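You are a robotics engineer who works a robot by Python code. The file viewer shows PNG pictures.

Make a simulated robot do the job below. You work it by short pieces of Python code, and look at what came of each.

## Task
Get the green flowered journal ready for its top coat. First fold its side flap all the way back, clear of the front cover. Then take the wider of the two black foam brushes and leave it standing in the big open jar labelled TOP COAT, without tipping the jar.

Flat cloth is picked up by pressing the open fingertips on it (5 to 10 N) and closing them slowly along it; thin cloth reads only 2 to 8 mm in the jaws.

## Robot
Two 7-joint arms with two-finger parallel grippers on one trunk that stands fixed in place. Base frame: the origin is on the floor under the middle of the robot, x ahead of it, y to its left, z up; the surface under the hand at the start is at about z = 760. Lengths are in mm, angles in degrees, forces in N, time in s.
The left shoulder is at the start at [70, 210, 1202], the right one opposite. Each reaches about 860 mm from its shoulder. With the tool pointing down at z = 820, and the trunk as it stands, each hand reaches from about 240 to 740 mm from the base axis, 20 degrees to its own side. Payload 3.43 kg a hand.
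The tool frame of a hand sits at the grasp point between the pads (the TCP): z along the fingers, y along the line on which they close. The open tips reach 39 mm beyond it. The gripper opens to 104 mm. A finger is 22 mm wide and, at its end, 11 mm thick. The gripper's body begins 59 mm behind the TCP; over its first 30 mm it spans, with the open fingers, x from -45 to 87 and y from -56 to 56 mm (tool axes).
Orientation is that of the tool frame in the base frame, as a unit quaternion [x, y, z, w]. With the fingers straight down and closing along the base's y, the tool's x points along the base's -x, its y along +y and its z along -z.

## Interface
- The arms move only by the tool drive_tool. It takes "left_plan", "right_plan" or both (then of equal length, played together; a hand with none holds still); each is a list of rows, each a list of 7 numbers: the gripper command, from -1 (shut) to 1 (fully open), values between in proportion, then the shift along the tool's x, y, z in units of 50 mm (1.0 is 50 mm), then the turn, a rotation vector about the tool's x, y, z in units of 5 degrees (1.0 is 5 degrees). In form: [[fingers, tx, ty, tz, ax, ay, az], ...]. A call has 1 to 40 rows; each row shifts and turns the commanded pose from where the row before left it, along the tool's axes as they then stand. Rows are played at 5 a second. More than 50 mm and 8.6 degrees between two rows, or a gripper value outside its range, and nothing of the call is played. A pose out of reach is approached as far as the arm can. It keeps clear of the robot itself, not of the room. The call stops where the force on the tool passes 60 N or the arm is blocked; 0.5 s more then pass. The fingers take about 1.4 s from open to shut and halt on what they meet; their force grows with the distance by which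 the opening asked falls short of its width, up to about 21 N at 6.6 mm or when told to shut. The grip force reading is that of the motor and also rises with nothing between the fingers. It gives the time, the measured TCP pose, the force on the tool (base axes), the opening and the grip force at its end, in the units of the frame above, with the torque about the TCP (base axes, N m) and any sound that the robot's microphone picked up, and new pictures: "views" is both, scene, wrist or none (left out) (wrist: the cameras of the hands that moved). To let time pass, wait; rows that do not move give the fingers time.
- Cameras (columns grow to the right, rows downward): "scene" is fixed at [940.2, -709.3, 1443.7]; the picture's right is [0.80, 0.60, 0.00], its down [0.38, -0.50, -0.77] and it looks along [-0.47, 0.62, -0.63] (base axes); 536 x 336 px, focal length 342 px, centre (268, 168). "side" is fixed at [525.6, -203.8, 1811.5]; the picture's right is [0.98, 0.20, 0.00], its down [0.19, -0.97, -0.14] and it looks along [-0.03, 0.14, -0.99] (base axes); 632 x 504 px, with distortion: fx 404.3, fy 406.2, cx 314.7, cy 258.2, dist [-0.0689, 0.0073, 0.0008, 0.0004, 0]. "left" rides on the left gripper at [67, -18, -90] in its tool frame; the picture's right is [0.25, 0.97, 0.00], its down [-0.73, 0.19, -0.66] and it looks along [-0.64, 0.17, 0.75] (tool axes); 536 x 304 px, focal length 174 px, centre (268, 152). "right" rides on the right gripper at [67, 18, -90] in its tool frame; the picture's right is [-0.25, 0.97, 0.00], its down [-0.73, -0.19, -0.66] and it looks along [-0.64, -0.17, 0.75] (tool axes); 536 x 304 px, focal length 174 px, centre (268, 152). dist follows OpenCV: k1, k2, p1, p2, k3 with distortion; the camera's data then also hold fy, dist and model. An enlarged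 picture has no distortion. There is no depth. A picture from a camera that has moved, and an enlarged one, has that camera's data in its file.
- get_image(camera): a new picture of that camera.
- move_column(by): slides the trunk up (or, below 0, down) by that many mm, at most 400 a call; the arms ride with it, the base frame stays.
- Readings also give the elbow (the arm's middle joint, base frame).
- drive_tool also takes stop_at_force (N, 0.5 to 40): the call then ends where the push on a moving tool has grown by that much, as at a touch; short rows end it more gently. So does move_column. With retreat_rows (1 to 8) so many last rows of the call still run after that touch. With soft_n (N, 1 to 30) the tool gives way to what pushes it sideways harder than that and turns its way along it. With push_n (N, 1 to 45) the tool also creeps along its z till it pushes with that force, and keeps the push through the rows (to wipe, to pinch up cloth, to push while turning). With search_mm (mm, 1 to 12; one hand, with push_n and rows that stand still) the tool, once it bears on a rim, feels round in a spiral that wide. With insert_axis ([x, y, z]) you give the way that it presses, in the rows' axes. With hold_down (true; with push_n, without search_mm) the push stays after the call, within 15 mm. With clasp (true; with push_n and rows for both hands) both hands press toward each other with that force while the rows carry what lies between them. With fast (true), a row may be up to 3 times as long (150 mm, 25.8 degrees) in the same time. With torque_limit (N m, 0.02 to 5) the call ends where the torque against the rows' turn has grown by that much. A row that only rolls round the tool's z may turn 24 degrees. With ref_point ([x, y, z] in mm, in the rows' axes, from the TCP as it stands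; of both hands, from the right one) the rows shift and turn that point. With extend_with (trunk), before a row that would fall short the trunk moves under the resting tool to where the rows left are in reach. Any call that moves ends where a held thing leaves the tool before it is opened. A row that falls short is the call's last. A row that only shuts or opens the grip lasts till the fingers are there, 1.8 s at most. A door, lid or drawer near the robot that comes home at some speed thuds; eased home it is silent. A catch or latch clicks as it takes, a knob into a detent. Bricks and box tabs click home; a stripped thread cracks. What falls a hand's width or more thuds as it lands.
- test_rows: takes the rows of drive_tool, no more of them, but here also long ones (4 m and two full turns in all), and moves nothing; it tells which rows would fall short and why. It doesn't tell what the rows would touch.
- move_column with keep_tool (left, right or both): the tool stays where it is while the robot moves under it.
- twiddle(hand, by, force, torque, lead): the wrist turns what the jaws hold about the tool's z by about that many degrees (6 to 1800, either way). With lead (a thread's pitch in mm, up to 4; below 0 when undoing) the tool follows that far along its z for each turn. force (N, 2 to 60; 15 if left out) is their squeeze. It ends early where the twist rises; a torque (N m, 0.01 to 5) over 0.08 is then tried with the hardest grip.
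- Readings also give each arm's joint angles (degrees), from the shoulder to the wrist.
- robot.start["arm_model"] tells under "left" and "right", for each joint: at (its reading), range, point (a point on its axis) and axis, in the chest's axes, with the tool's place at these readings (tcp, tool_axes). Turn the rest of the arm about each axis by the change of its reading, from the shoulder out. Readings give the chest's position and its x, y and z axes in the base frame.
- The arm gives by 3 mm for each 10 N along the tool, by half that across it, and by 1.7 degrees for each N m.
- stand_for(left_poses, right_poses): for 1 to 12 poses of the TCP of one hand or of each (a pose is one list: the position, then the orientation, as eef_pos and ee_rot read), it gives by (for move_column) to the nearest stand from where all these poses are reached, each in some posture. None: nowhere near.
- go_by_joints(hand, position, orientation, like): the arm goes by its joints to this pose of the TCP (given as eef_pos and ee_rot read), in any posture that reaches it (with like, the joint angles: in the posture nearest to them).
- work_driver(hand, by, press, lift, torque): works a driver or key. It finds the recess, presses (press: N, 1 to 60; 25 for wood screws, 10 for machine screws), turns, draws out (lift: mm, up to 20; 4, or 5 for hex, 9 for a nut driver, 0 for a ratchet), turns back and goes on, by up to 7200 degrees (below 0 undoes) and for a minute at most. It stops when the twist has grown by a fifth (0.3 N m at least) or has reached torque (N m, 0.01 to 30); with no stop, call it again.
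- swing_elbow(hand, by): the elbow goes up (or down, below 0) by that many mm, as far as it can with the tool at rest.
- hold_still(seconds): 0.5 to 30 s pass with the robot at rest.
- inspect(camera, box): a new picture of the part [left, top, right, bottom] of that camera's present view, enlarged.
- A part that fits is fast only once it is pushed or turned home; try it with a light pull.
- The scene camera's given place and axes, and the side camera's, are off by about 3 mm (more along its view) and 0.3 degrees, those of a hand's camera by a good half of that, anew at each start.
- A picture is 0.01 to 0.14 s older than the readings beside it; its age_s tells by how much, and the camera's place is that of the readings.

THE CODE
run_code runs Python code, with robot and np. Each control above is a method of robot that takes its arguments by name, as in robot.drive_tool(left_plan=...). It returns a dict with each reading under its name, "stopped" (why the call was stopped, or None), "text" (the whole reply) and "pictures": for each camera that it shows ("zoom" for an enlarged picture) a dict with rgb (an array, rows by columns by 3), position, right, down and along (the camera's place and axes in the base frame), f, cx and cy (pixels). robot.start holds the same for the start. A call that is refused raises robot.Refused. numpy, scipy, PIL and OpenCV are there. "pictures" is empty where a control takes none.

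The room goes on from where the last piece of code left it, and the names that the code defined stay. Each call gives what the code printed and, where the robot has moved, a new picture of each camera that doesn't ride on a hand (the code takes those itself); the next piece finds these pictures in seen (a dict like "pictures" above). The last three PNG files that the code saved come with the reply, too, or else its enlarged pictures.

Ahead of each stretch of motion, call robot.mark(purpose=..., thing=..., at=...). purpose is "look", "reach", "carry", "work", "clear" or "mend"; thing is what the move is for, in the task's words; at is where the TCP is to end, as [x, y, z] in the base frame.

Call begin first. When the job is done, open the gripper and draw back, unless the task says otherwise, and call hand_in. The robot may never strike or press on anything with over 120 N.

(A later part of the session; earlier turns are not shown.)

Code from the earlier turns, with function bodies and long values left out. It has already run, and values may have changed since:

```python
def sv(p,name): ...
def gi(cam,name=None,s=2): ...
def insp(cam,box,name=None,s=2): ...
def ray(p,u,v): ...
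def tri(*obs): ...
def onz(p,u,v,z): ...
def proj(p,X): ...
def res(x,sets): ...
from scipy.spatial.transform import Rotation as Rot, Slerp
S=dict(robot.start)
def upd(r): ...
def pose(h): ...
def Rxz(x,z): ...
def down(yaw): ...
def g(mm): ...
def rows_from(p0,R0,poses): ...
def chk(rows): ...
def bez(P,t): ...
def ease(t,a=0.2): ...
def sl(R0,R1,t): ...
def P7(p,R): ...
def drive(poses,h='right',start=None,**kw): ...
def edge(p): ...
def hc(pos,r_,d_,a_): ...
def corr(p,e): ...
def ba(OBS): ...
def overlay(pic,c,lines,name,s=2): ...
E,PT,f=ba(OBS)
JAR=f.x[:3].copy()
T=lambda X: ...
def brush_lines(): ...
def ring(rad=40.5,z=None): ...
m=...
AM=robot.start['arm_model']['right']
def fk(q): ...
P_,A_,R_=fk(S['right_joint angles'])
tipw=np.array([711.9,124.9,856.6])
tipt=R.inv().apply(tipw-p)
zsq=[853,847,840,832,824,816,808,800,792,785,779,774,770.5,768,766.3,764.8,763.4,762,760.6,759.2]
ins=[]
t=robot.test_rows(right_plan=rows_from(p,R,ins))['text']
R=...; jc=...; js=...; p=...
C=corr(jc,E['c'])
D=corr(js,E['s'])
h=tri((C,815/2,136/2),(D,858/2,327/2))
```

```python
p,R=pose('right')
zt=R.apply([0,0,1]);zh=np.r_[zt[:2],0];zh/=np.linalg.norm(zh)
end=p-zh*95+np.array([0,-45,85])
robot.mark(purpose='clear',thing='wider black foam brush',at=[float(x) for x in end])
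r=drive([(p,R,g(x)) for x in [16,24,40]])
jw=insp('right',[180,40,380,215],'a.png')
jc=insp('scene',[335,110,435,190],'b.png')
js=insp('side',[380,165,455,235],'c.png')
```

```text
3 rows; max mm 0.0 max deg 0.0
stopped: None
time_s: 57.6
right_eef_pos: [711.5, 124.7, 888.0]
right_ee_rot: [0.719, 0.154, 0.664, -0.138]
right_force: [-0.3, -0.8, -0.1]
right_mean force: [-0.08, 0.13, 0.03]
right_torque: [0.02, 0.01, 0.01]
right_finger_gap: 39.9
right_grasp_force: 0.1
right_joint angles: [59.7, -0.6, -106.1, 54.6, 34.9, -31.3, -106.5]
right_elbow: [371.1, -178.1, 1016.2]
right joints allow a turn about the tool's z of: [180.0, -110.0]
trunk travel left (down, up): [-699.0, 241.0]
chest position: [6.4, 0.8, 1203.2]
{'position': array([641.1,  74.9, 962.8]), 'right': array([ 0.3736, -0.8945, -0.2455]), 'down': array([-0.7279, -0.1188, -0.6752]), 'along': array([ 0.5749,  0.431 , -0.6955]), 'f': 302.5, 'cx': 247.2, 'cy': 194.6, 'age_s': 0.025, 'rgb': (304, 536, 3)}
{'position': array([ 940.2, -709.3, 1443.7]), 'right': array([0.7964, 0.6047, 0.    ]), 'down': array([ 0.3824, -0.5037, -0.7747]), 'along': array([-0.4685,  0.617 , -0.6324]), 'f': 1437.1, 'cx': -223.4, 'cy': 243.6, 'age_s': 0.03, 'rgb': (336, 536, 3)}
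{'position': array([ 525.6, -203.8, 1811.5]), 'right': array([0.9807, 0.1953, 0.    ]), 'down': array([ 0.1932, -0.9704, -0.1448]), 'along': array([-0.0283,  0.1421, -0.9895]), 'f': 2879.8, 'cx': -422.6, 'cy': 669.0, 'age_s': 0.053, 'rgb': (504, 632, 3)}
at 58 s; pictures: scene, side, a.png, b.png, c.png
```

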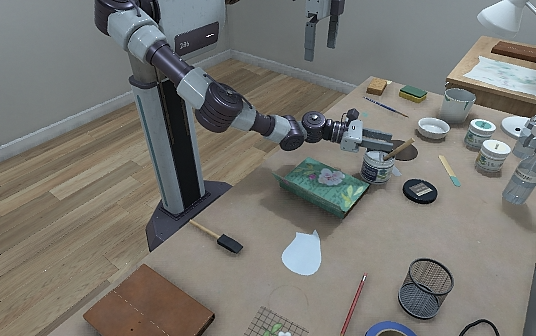

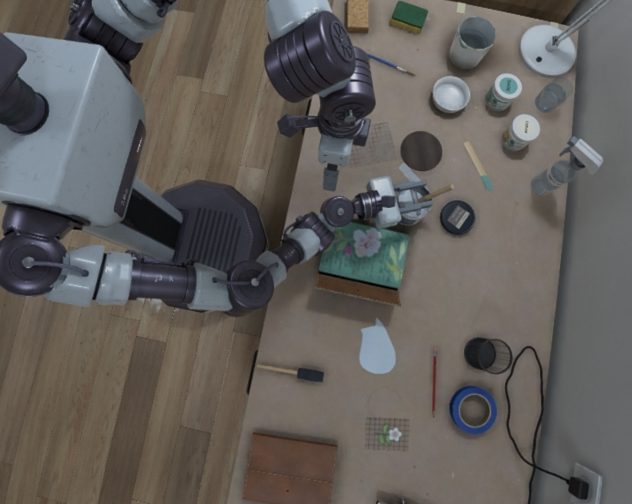

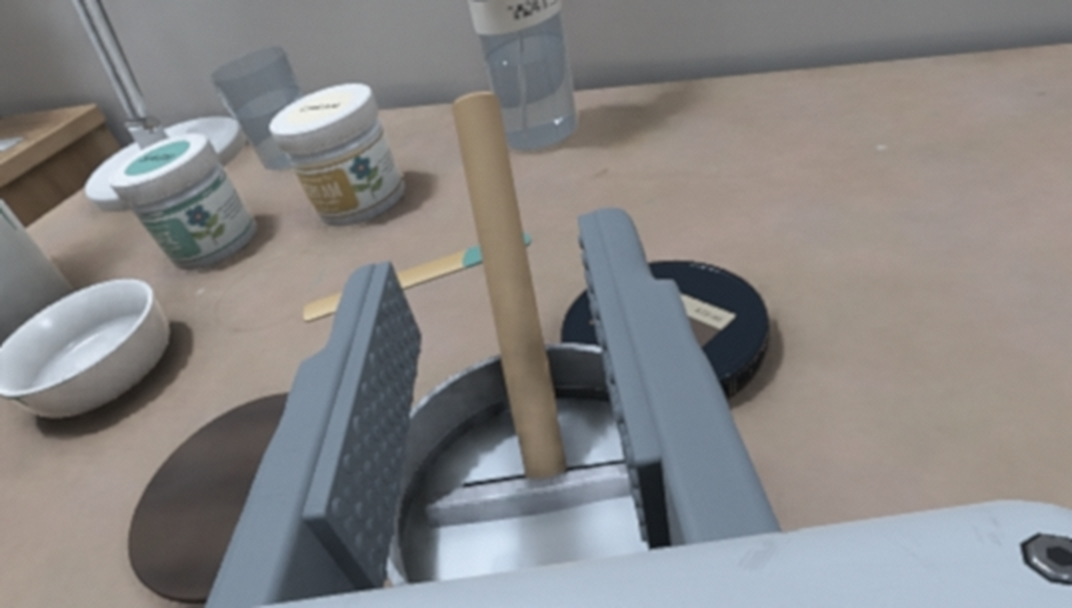

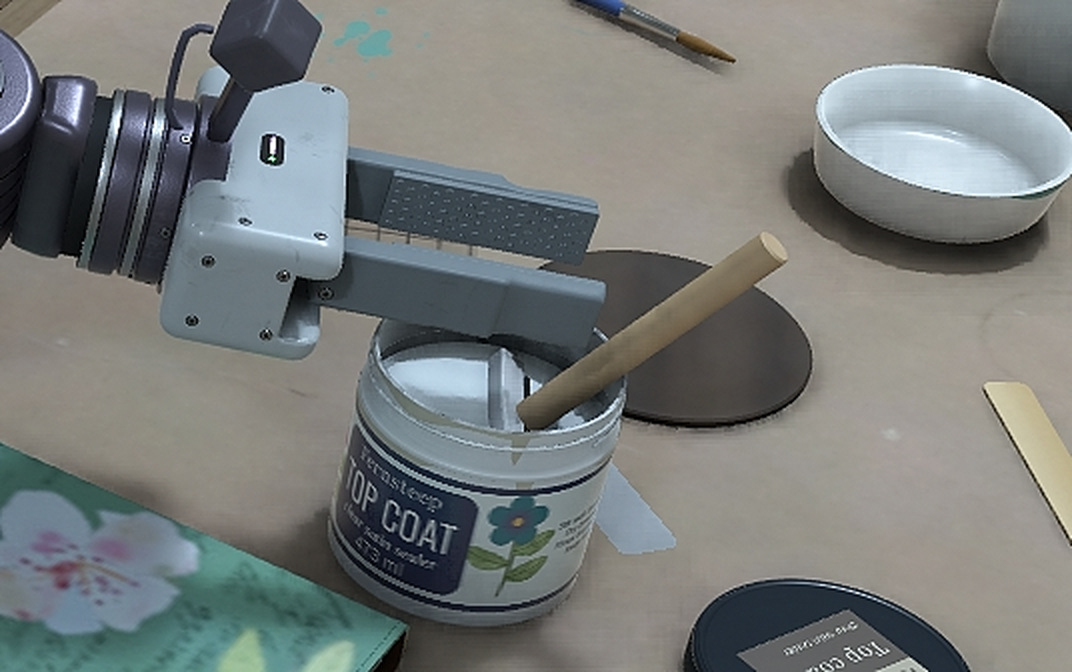

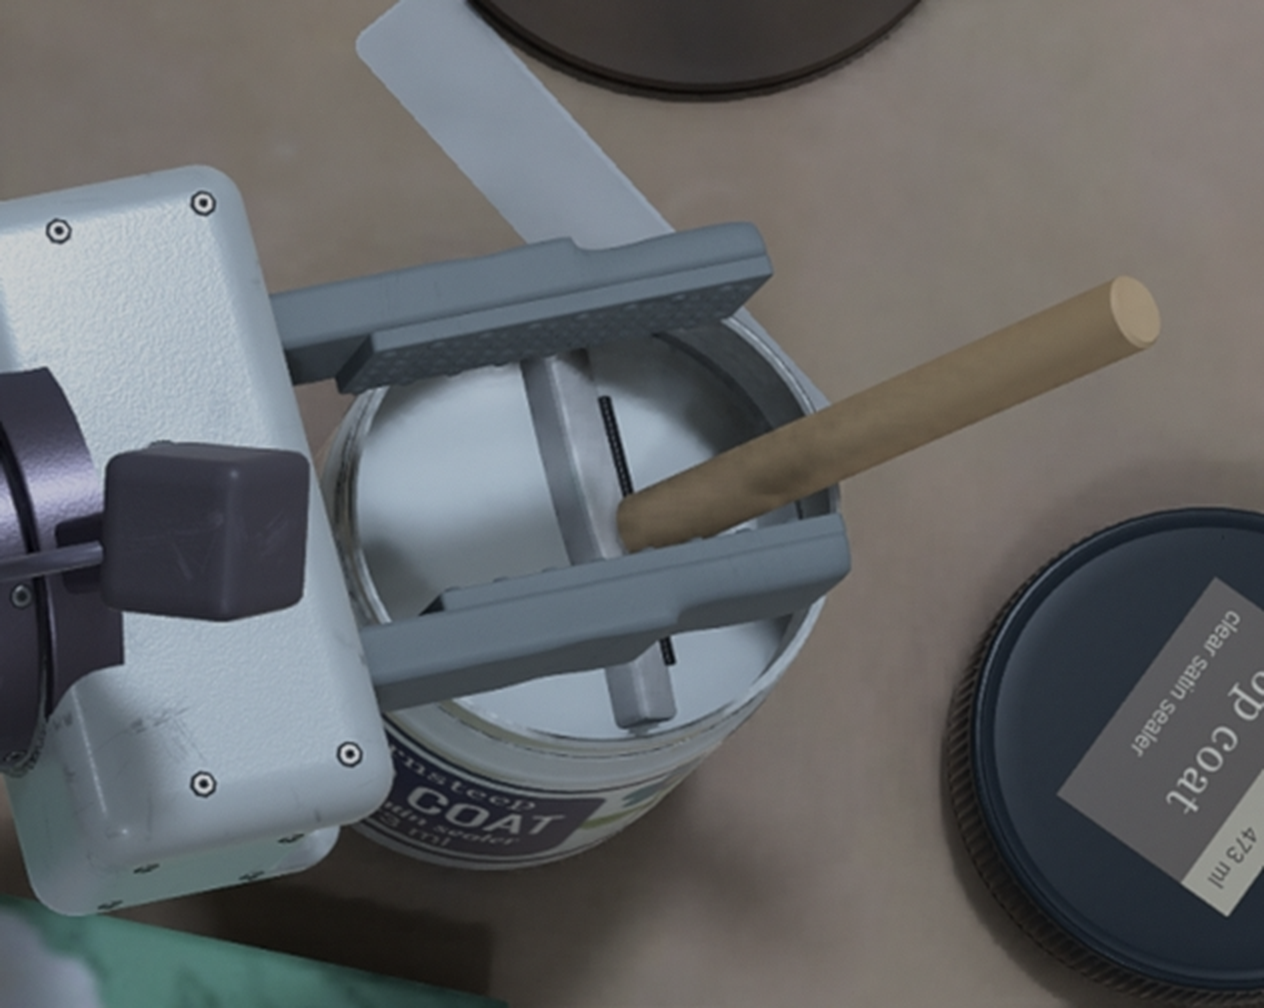

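```python
C=corr(jc,E['c']);D=corr(js,E['s'])
h=tri((C,773/2,248/2),(D,1135/2,312/2));ro=tri((C,527/2,416/2),(D,637/2,528/2));print(h,ro)
d=h[0]-ro[0];print(np.linalg.norm(d),np.degrees(np.arccos(d[2]/np.linalg.norm(d))),h[0]-168.4*d/np.linalg.norm(d))
jc2=insp('scene',[335,110,435,190],'b.png')
js2=insp('side',[380,165,455,235],'c.png')
```

```text
(array([783.4, 156. , 902.5]), [0.1, 0.1]) (array([726.4, 132.3, 820.4]), [0.3, 0.3])
102.7185474975187 36.93941506389042 [689.95241693 117.14547862 767.90269176]
{'position': array([ 940.2, -709.3, 1443.7]), 'right': array([0.7964, 0.6047, 0.    ]), 'down': array([ 0.3824, -0.5037, -0.7747]), 'along': array([-0.4685,  0.617 , -0.6324]), 'f': 1437.1, 'cx': -223.4, 'cy': 243.6, 'age_s': 0.03, 'rgb': (336, 536, 3)}
{'position': array([ 525.6, -203.8, 1811.5]), 'right': array([0.9807, 0.1953, 0.    ]), 'down': array([ 0.1932, -0.9704, -0.1448]), 'along': array([-0.0283,  0.1421, -0.9895]), 'f': 2879.8, 'cx': -422.6, 'cy': 669.0, 'age_s': 0.053, 'rgb': (504, 632, 3)}
at 58 s; pictures: b.png, c.png
```

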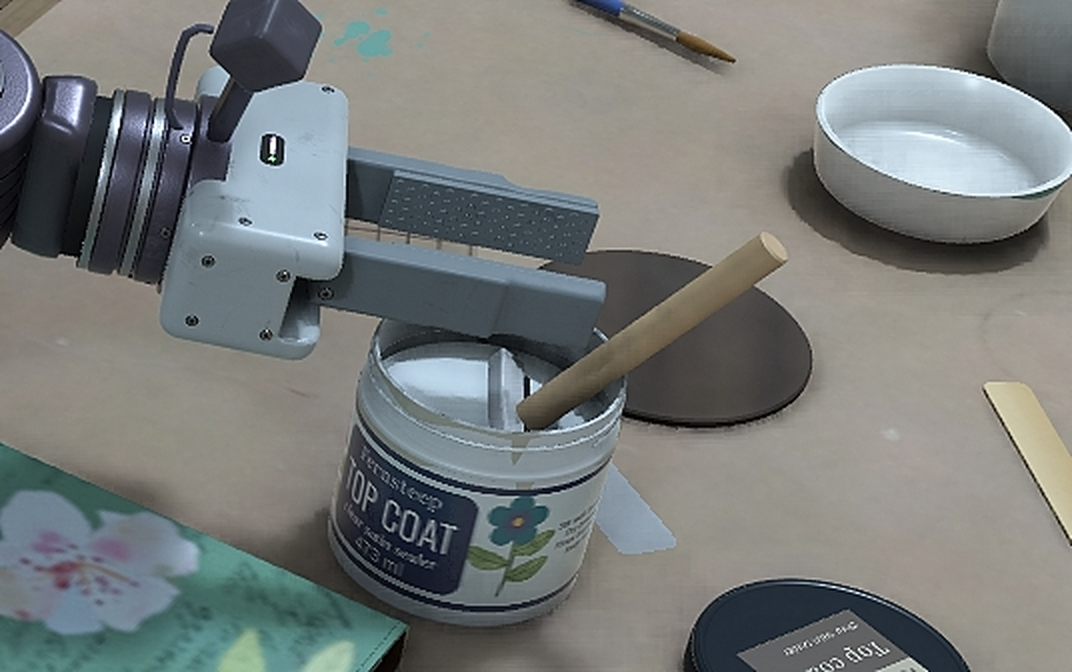

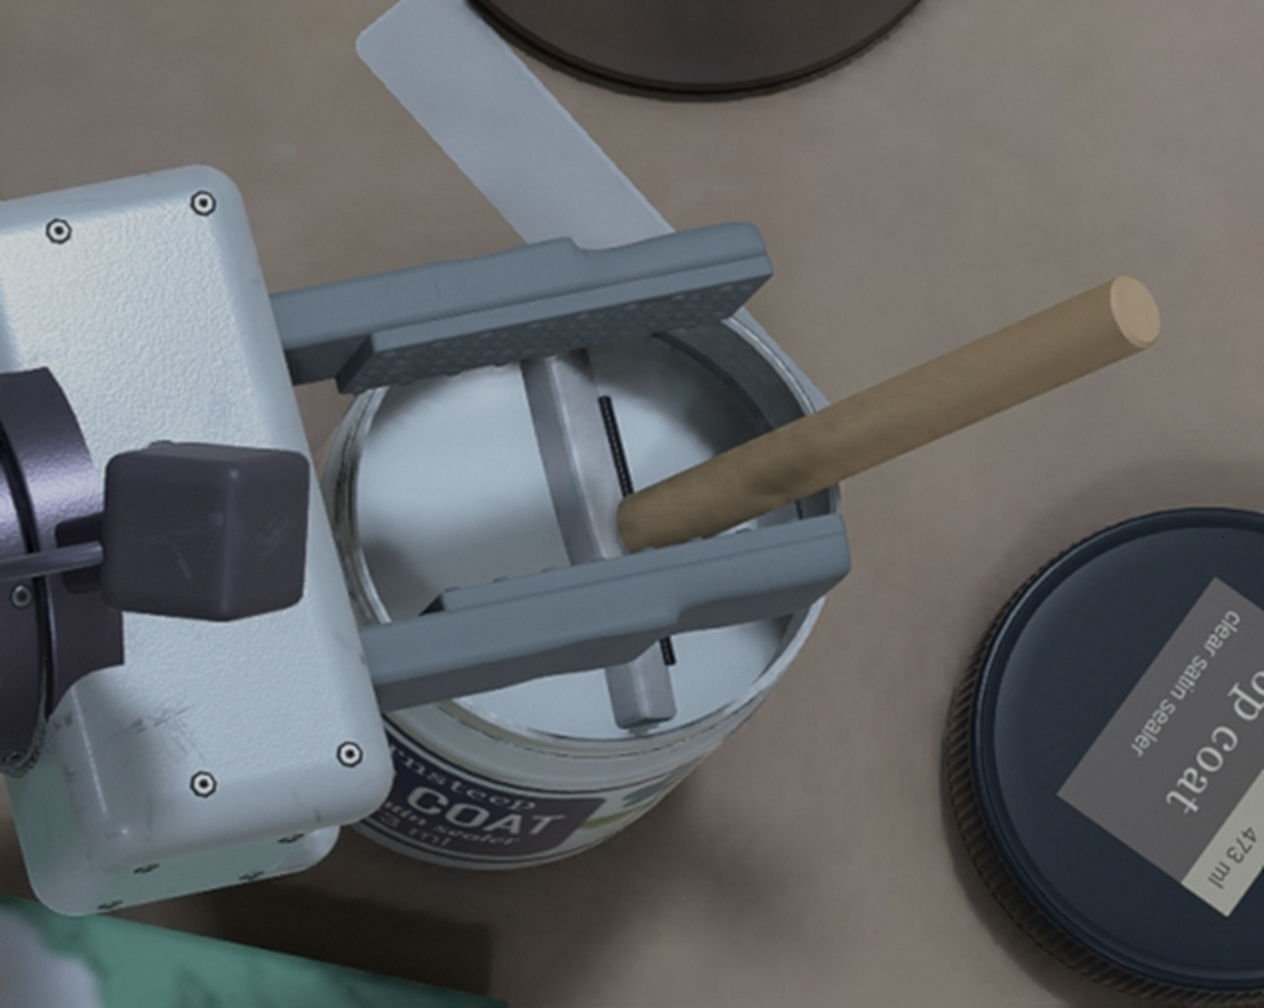

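```python
p,R=pose('right')
N=8
ps=[(bez([p,p-zh*45+[0,0,50],end],ease(i/N,0.3)),R,g(min(104,40+10*i))) for i in range(1,N+1)]
t=robot.test_rows(right_plan=rows_from(p,R,ps))['text'];print(t)
if t.startswith('every'):
    robot.mark(purpose='clear',thing='wider black foam brush',at=[float(x) for x in end])
    r=drive(ps)
    jc3=insp('scene',[335,110,435,190],'b.png')
    js3=insp('side',[380,165,455,235],'c.png')
    cp2=insp('scene',[265,148,385,245],'a.png')
```

```text
every row is in reach
8 rows; max mm 27.8 max deg 0.0
stopped: None
time_s: 60.1
right_eef_pos: [623.9, 42.1, 971.9]
right_ee_rot: [0.717, 0.152, 0.665, -0.139]
right_force: [-0.1, 0.4, -0.7]
right_torque: [0.02, -0.03, 0.0]
right_finger_gap: 103.9
right_grasp_force: 0.1
right_joint angles: [67.7, 19.4, -112.4, 99.6, 52.7, -49.8, -125.9]
right_elbow: [383.8, -299.2, 1061.6]
right joints allow a turn about the tool's z of: [320.0, -70.0]
trunk travel left (down, up): [-699.0, 241.0]
chest position: [6.1, 0.1, 1203.1]
{'position': array([ 940.2, -709.3, 1443.7]), 'right': array([0.7964, 0.6047, 0.    ]), 'down': array([ 0.3824, -0.5037, -0.7747]), 'along': array([-0.4685,  0.617 , -0.6324]), 'f': 1437.1, 'cx': -223.4, 'cy': 243.6, 'age_s': 0.027, 'rgb': (336, 536, 3)}
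{'position': array([ 525.6, -203.8, 1811.5]), 'right': array([0.9807, 0.1953, 0.    ]), 'down': array([ 0.1932, -0.9704, -0.1448]), 'along': array([-0.0283,  0.1421, -0.9895]), 'f': 2879.8, 'cx': -422.6, 'cy': 669.0, 'age_s': 0.051, 'rgb': (504, 632, 3)}
{'position': array([ 940.2, -709.3, 1443.7]), 'right': array([0.7964, 0.6047, 0.    ]), 'down': array([ 0.3824, -0.5037, -0.7747]), 'along': array([-0.4685,  0.617 , -0.6324]), 'f': 1185.3, 'cx': 70.6, 'cy': 69.3, 'age_s': 0.027, 'rgb': (336, 536, 3)}
at 60 s; pictures: scene, side, b.png, c.png, a.png
```

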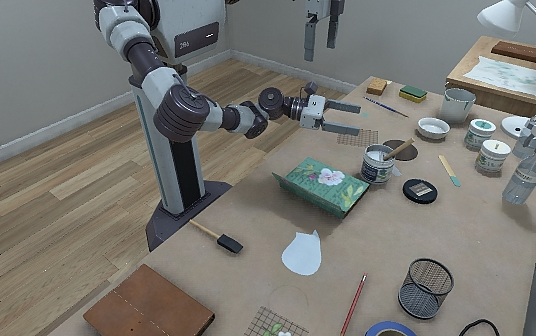

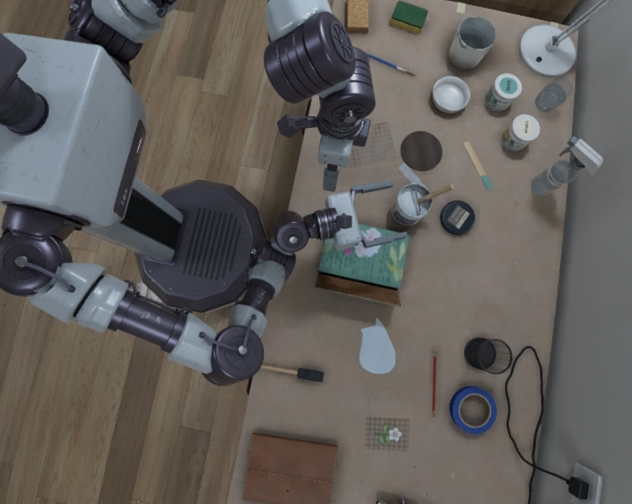

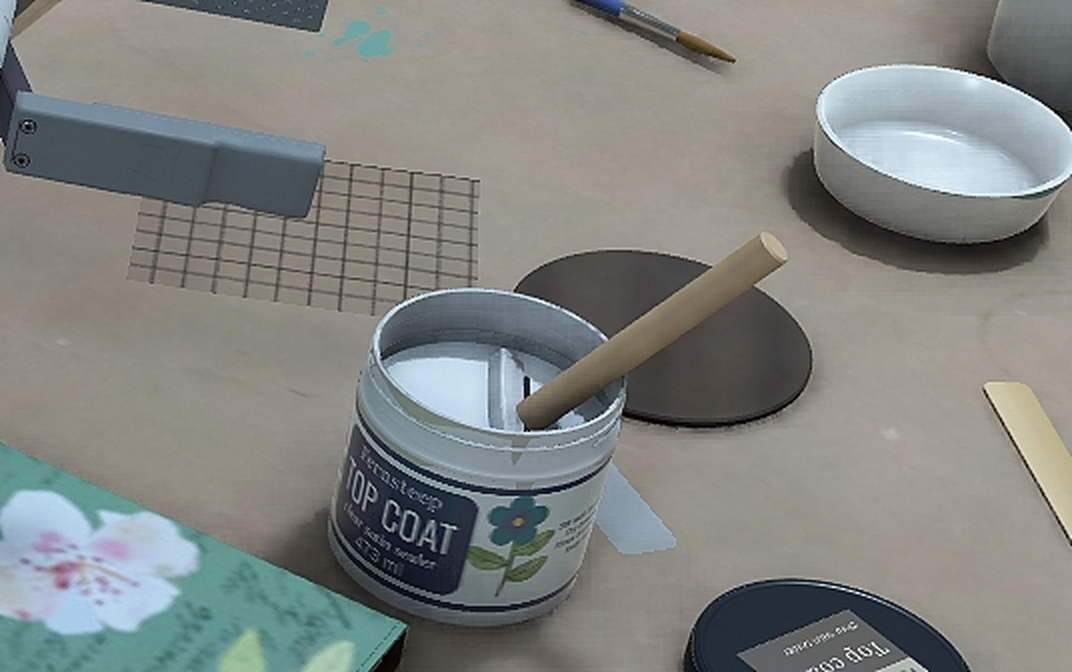

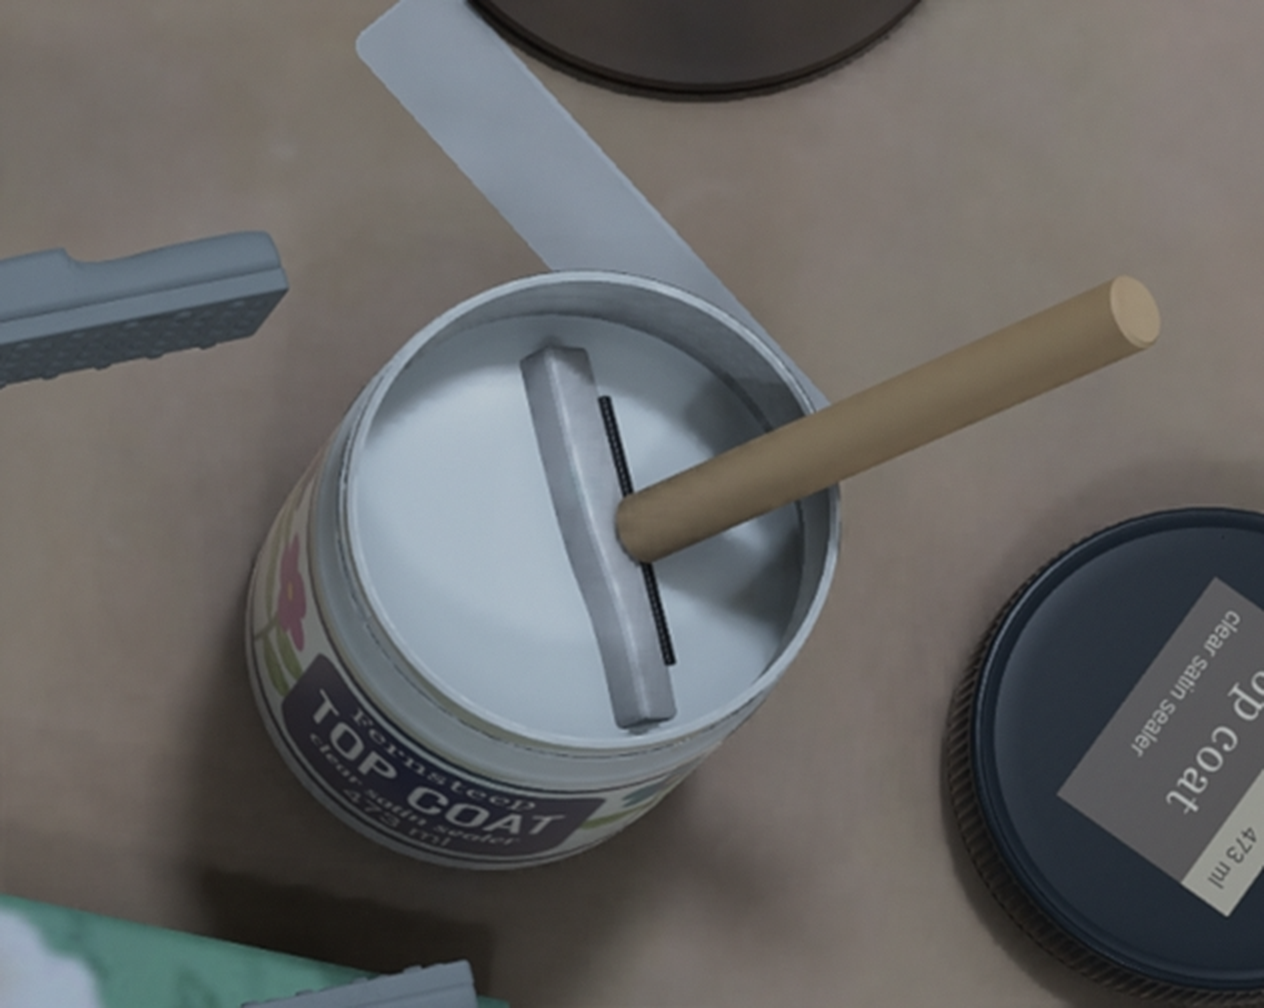

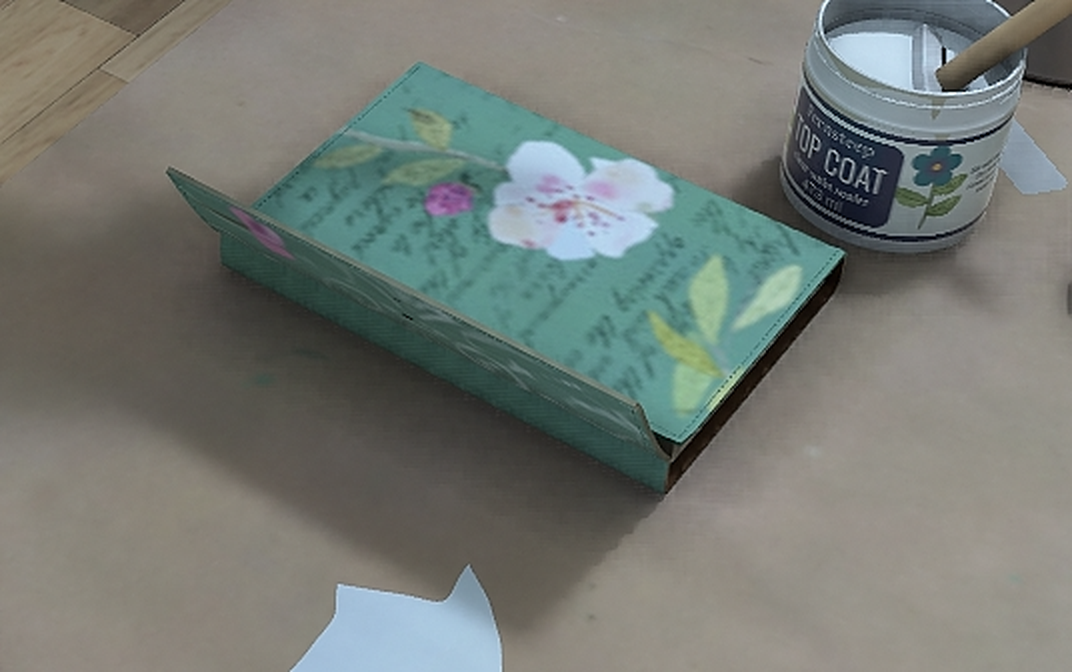

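Request:
hand_in()

```text
Handed in.
```

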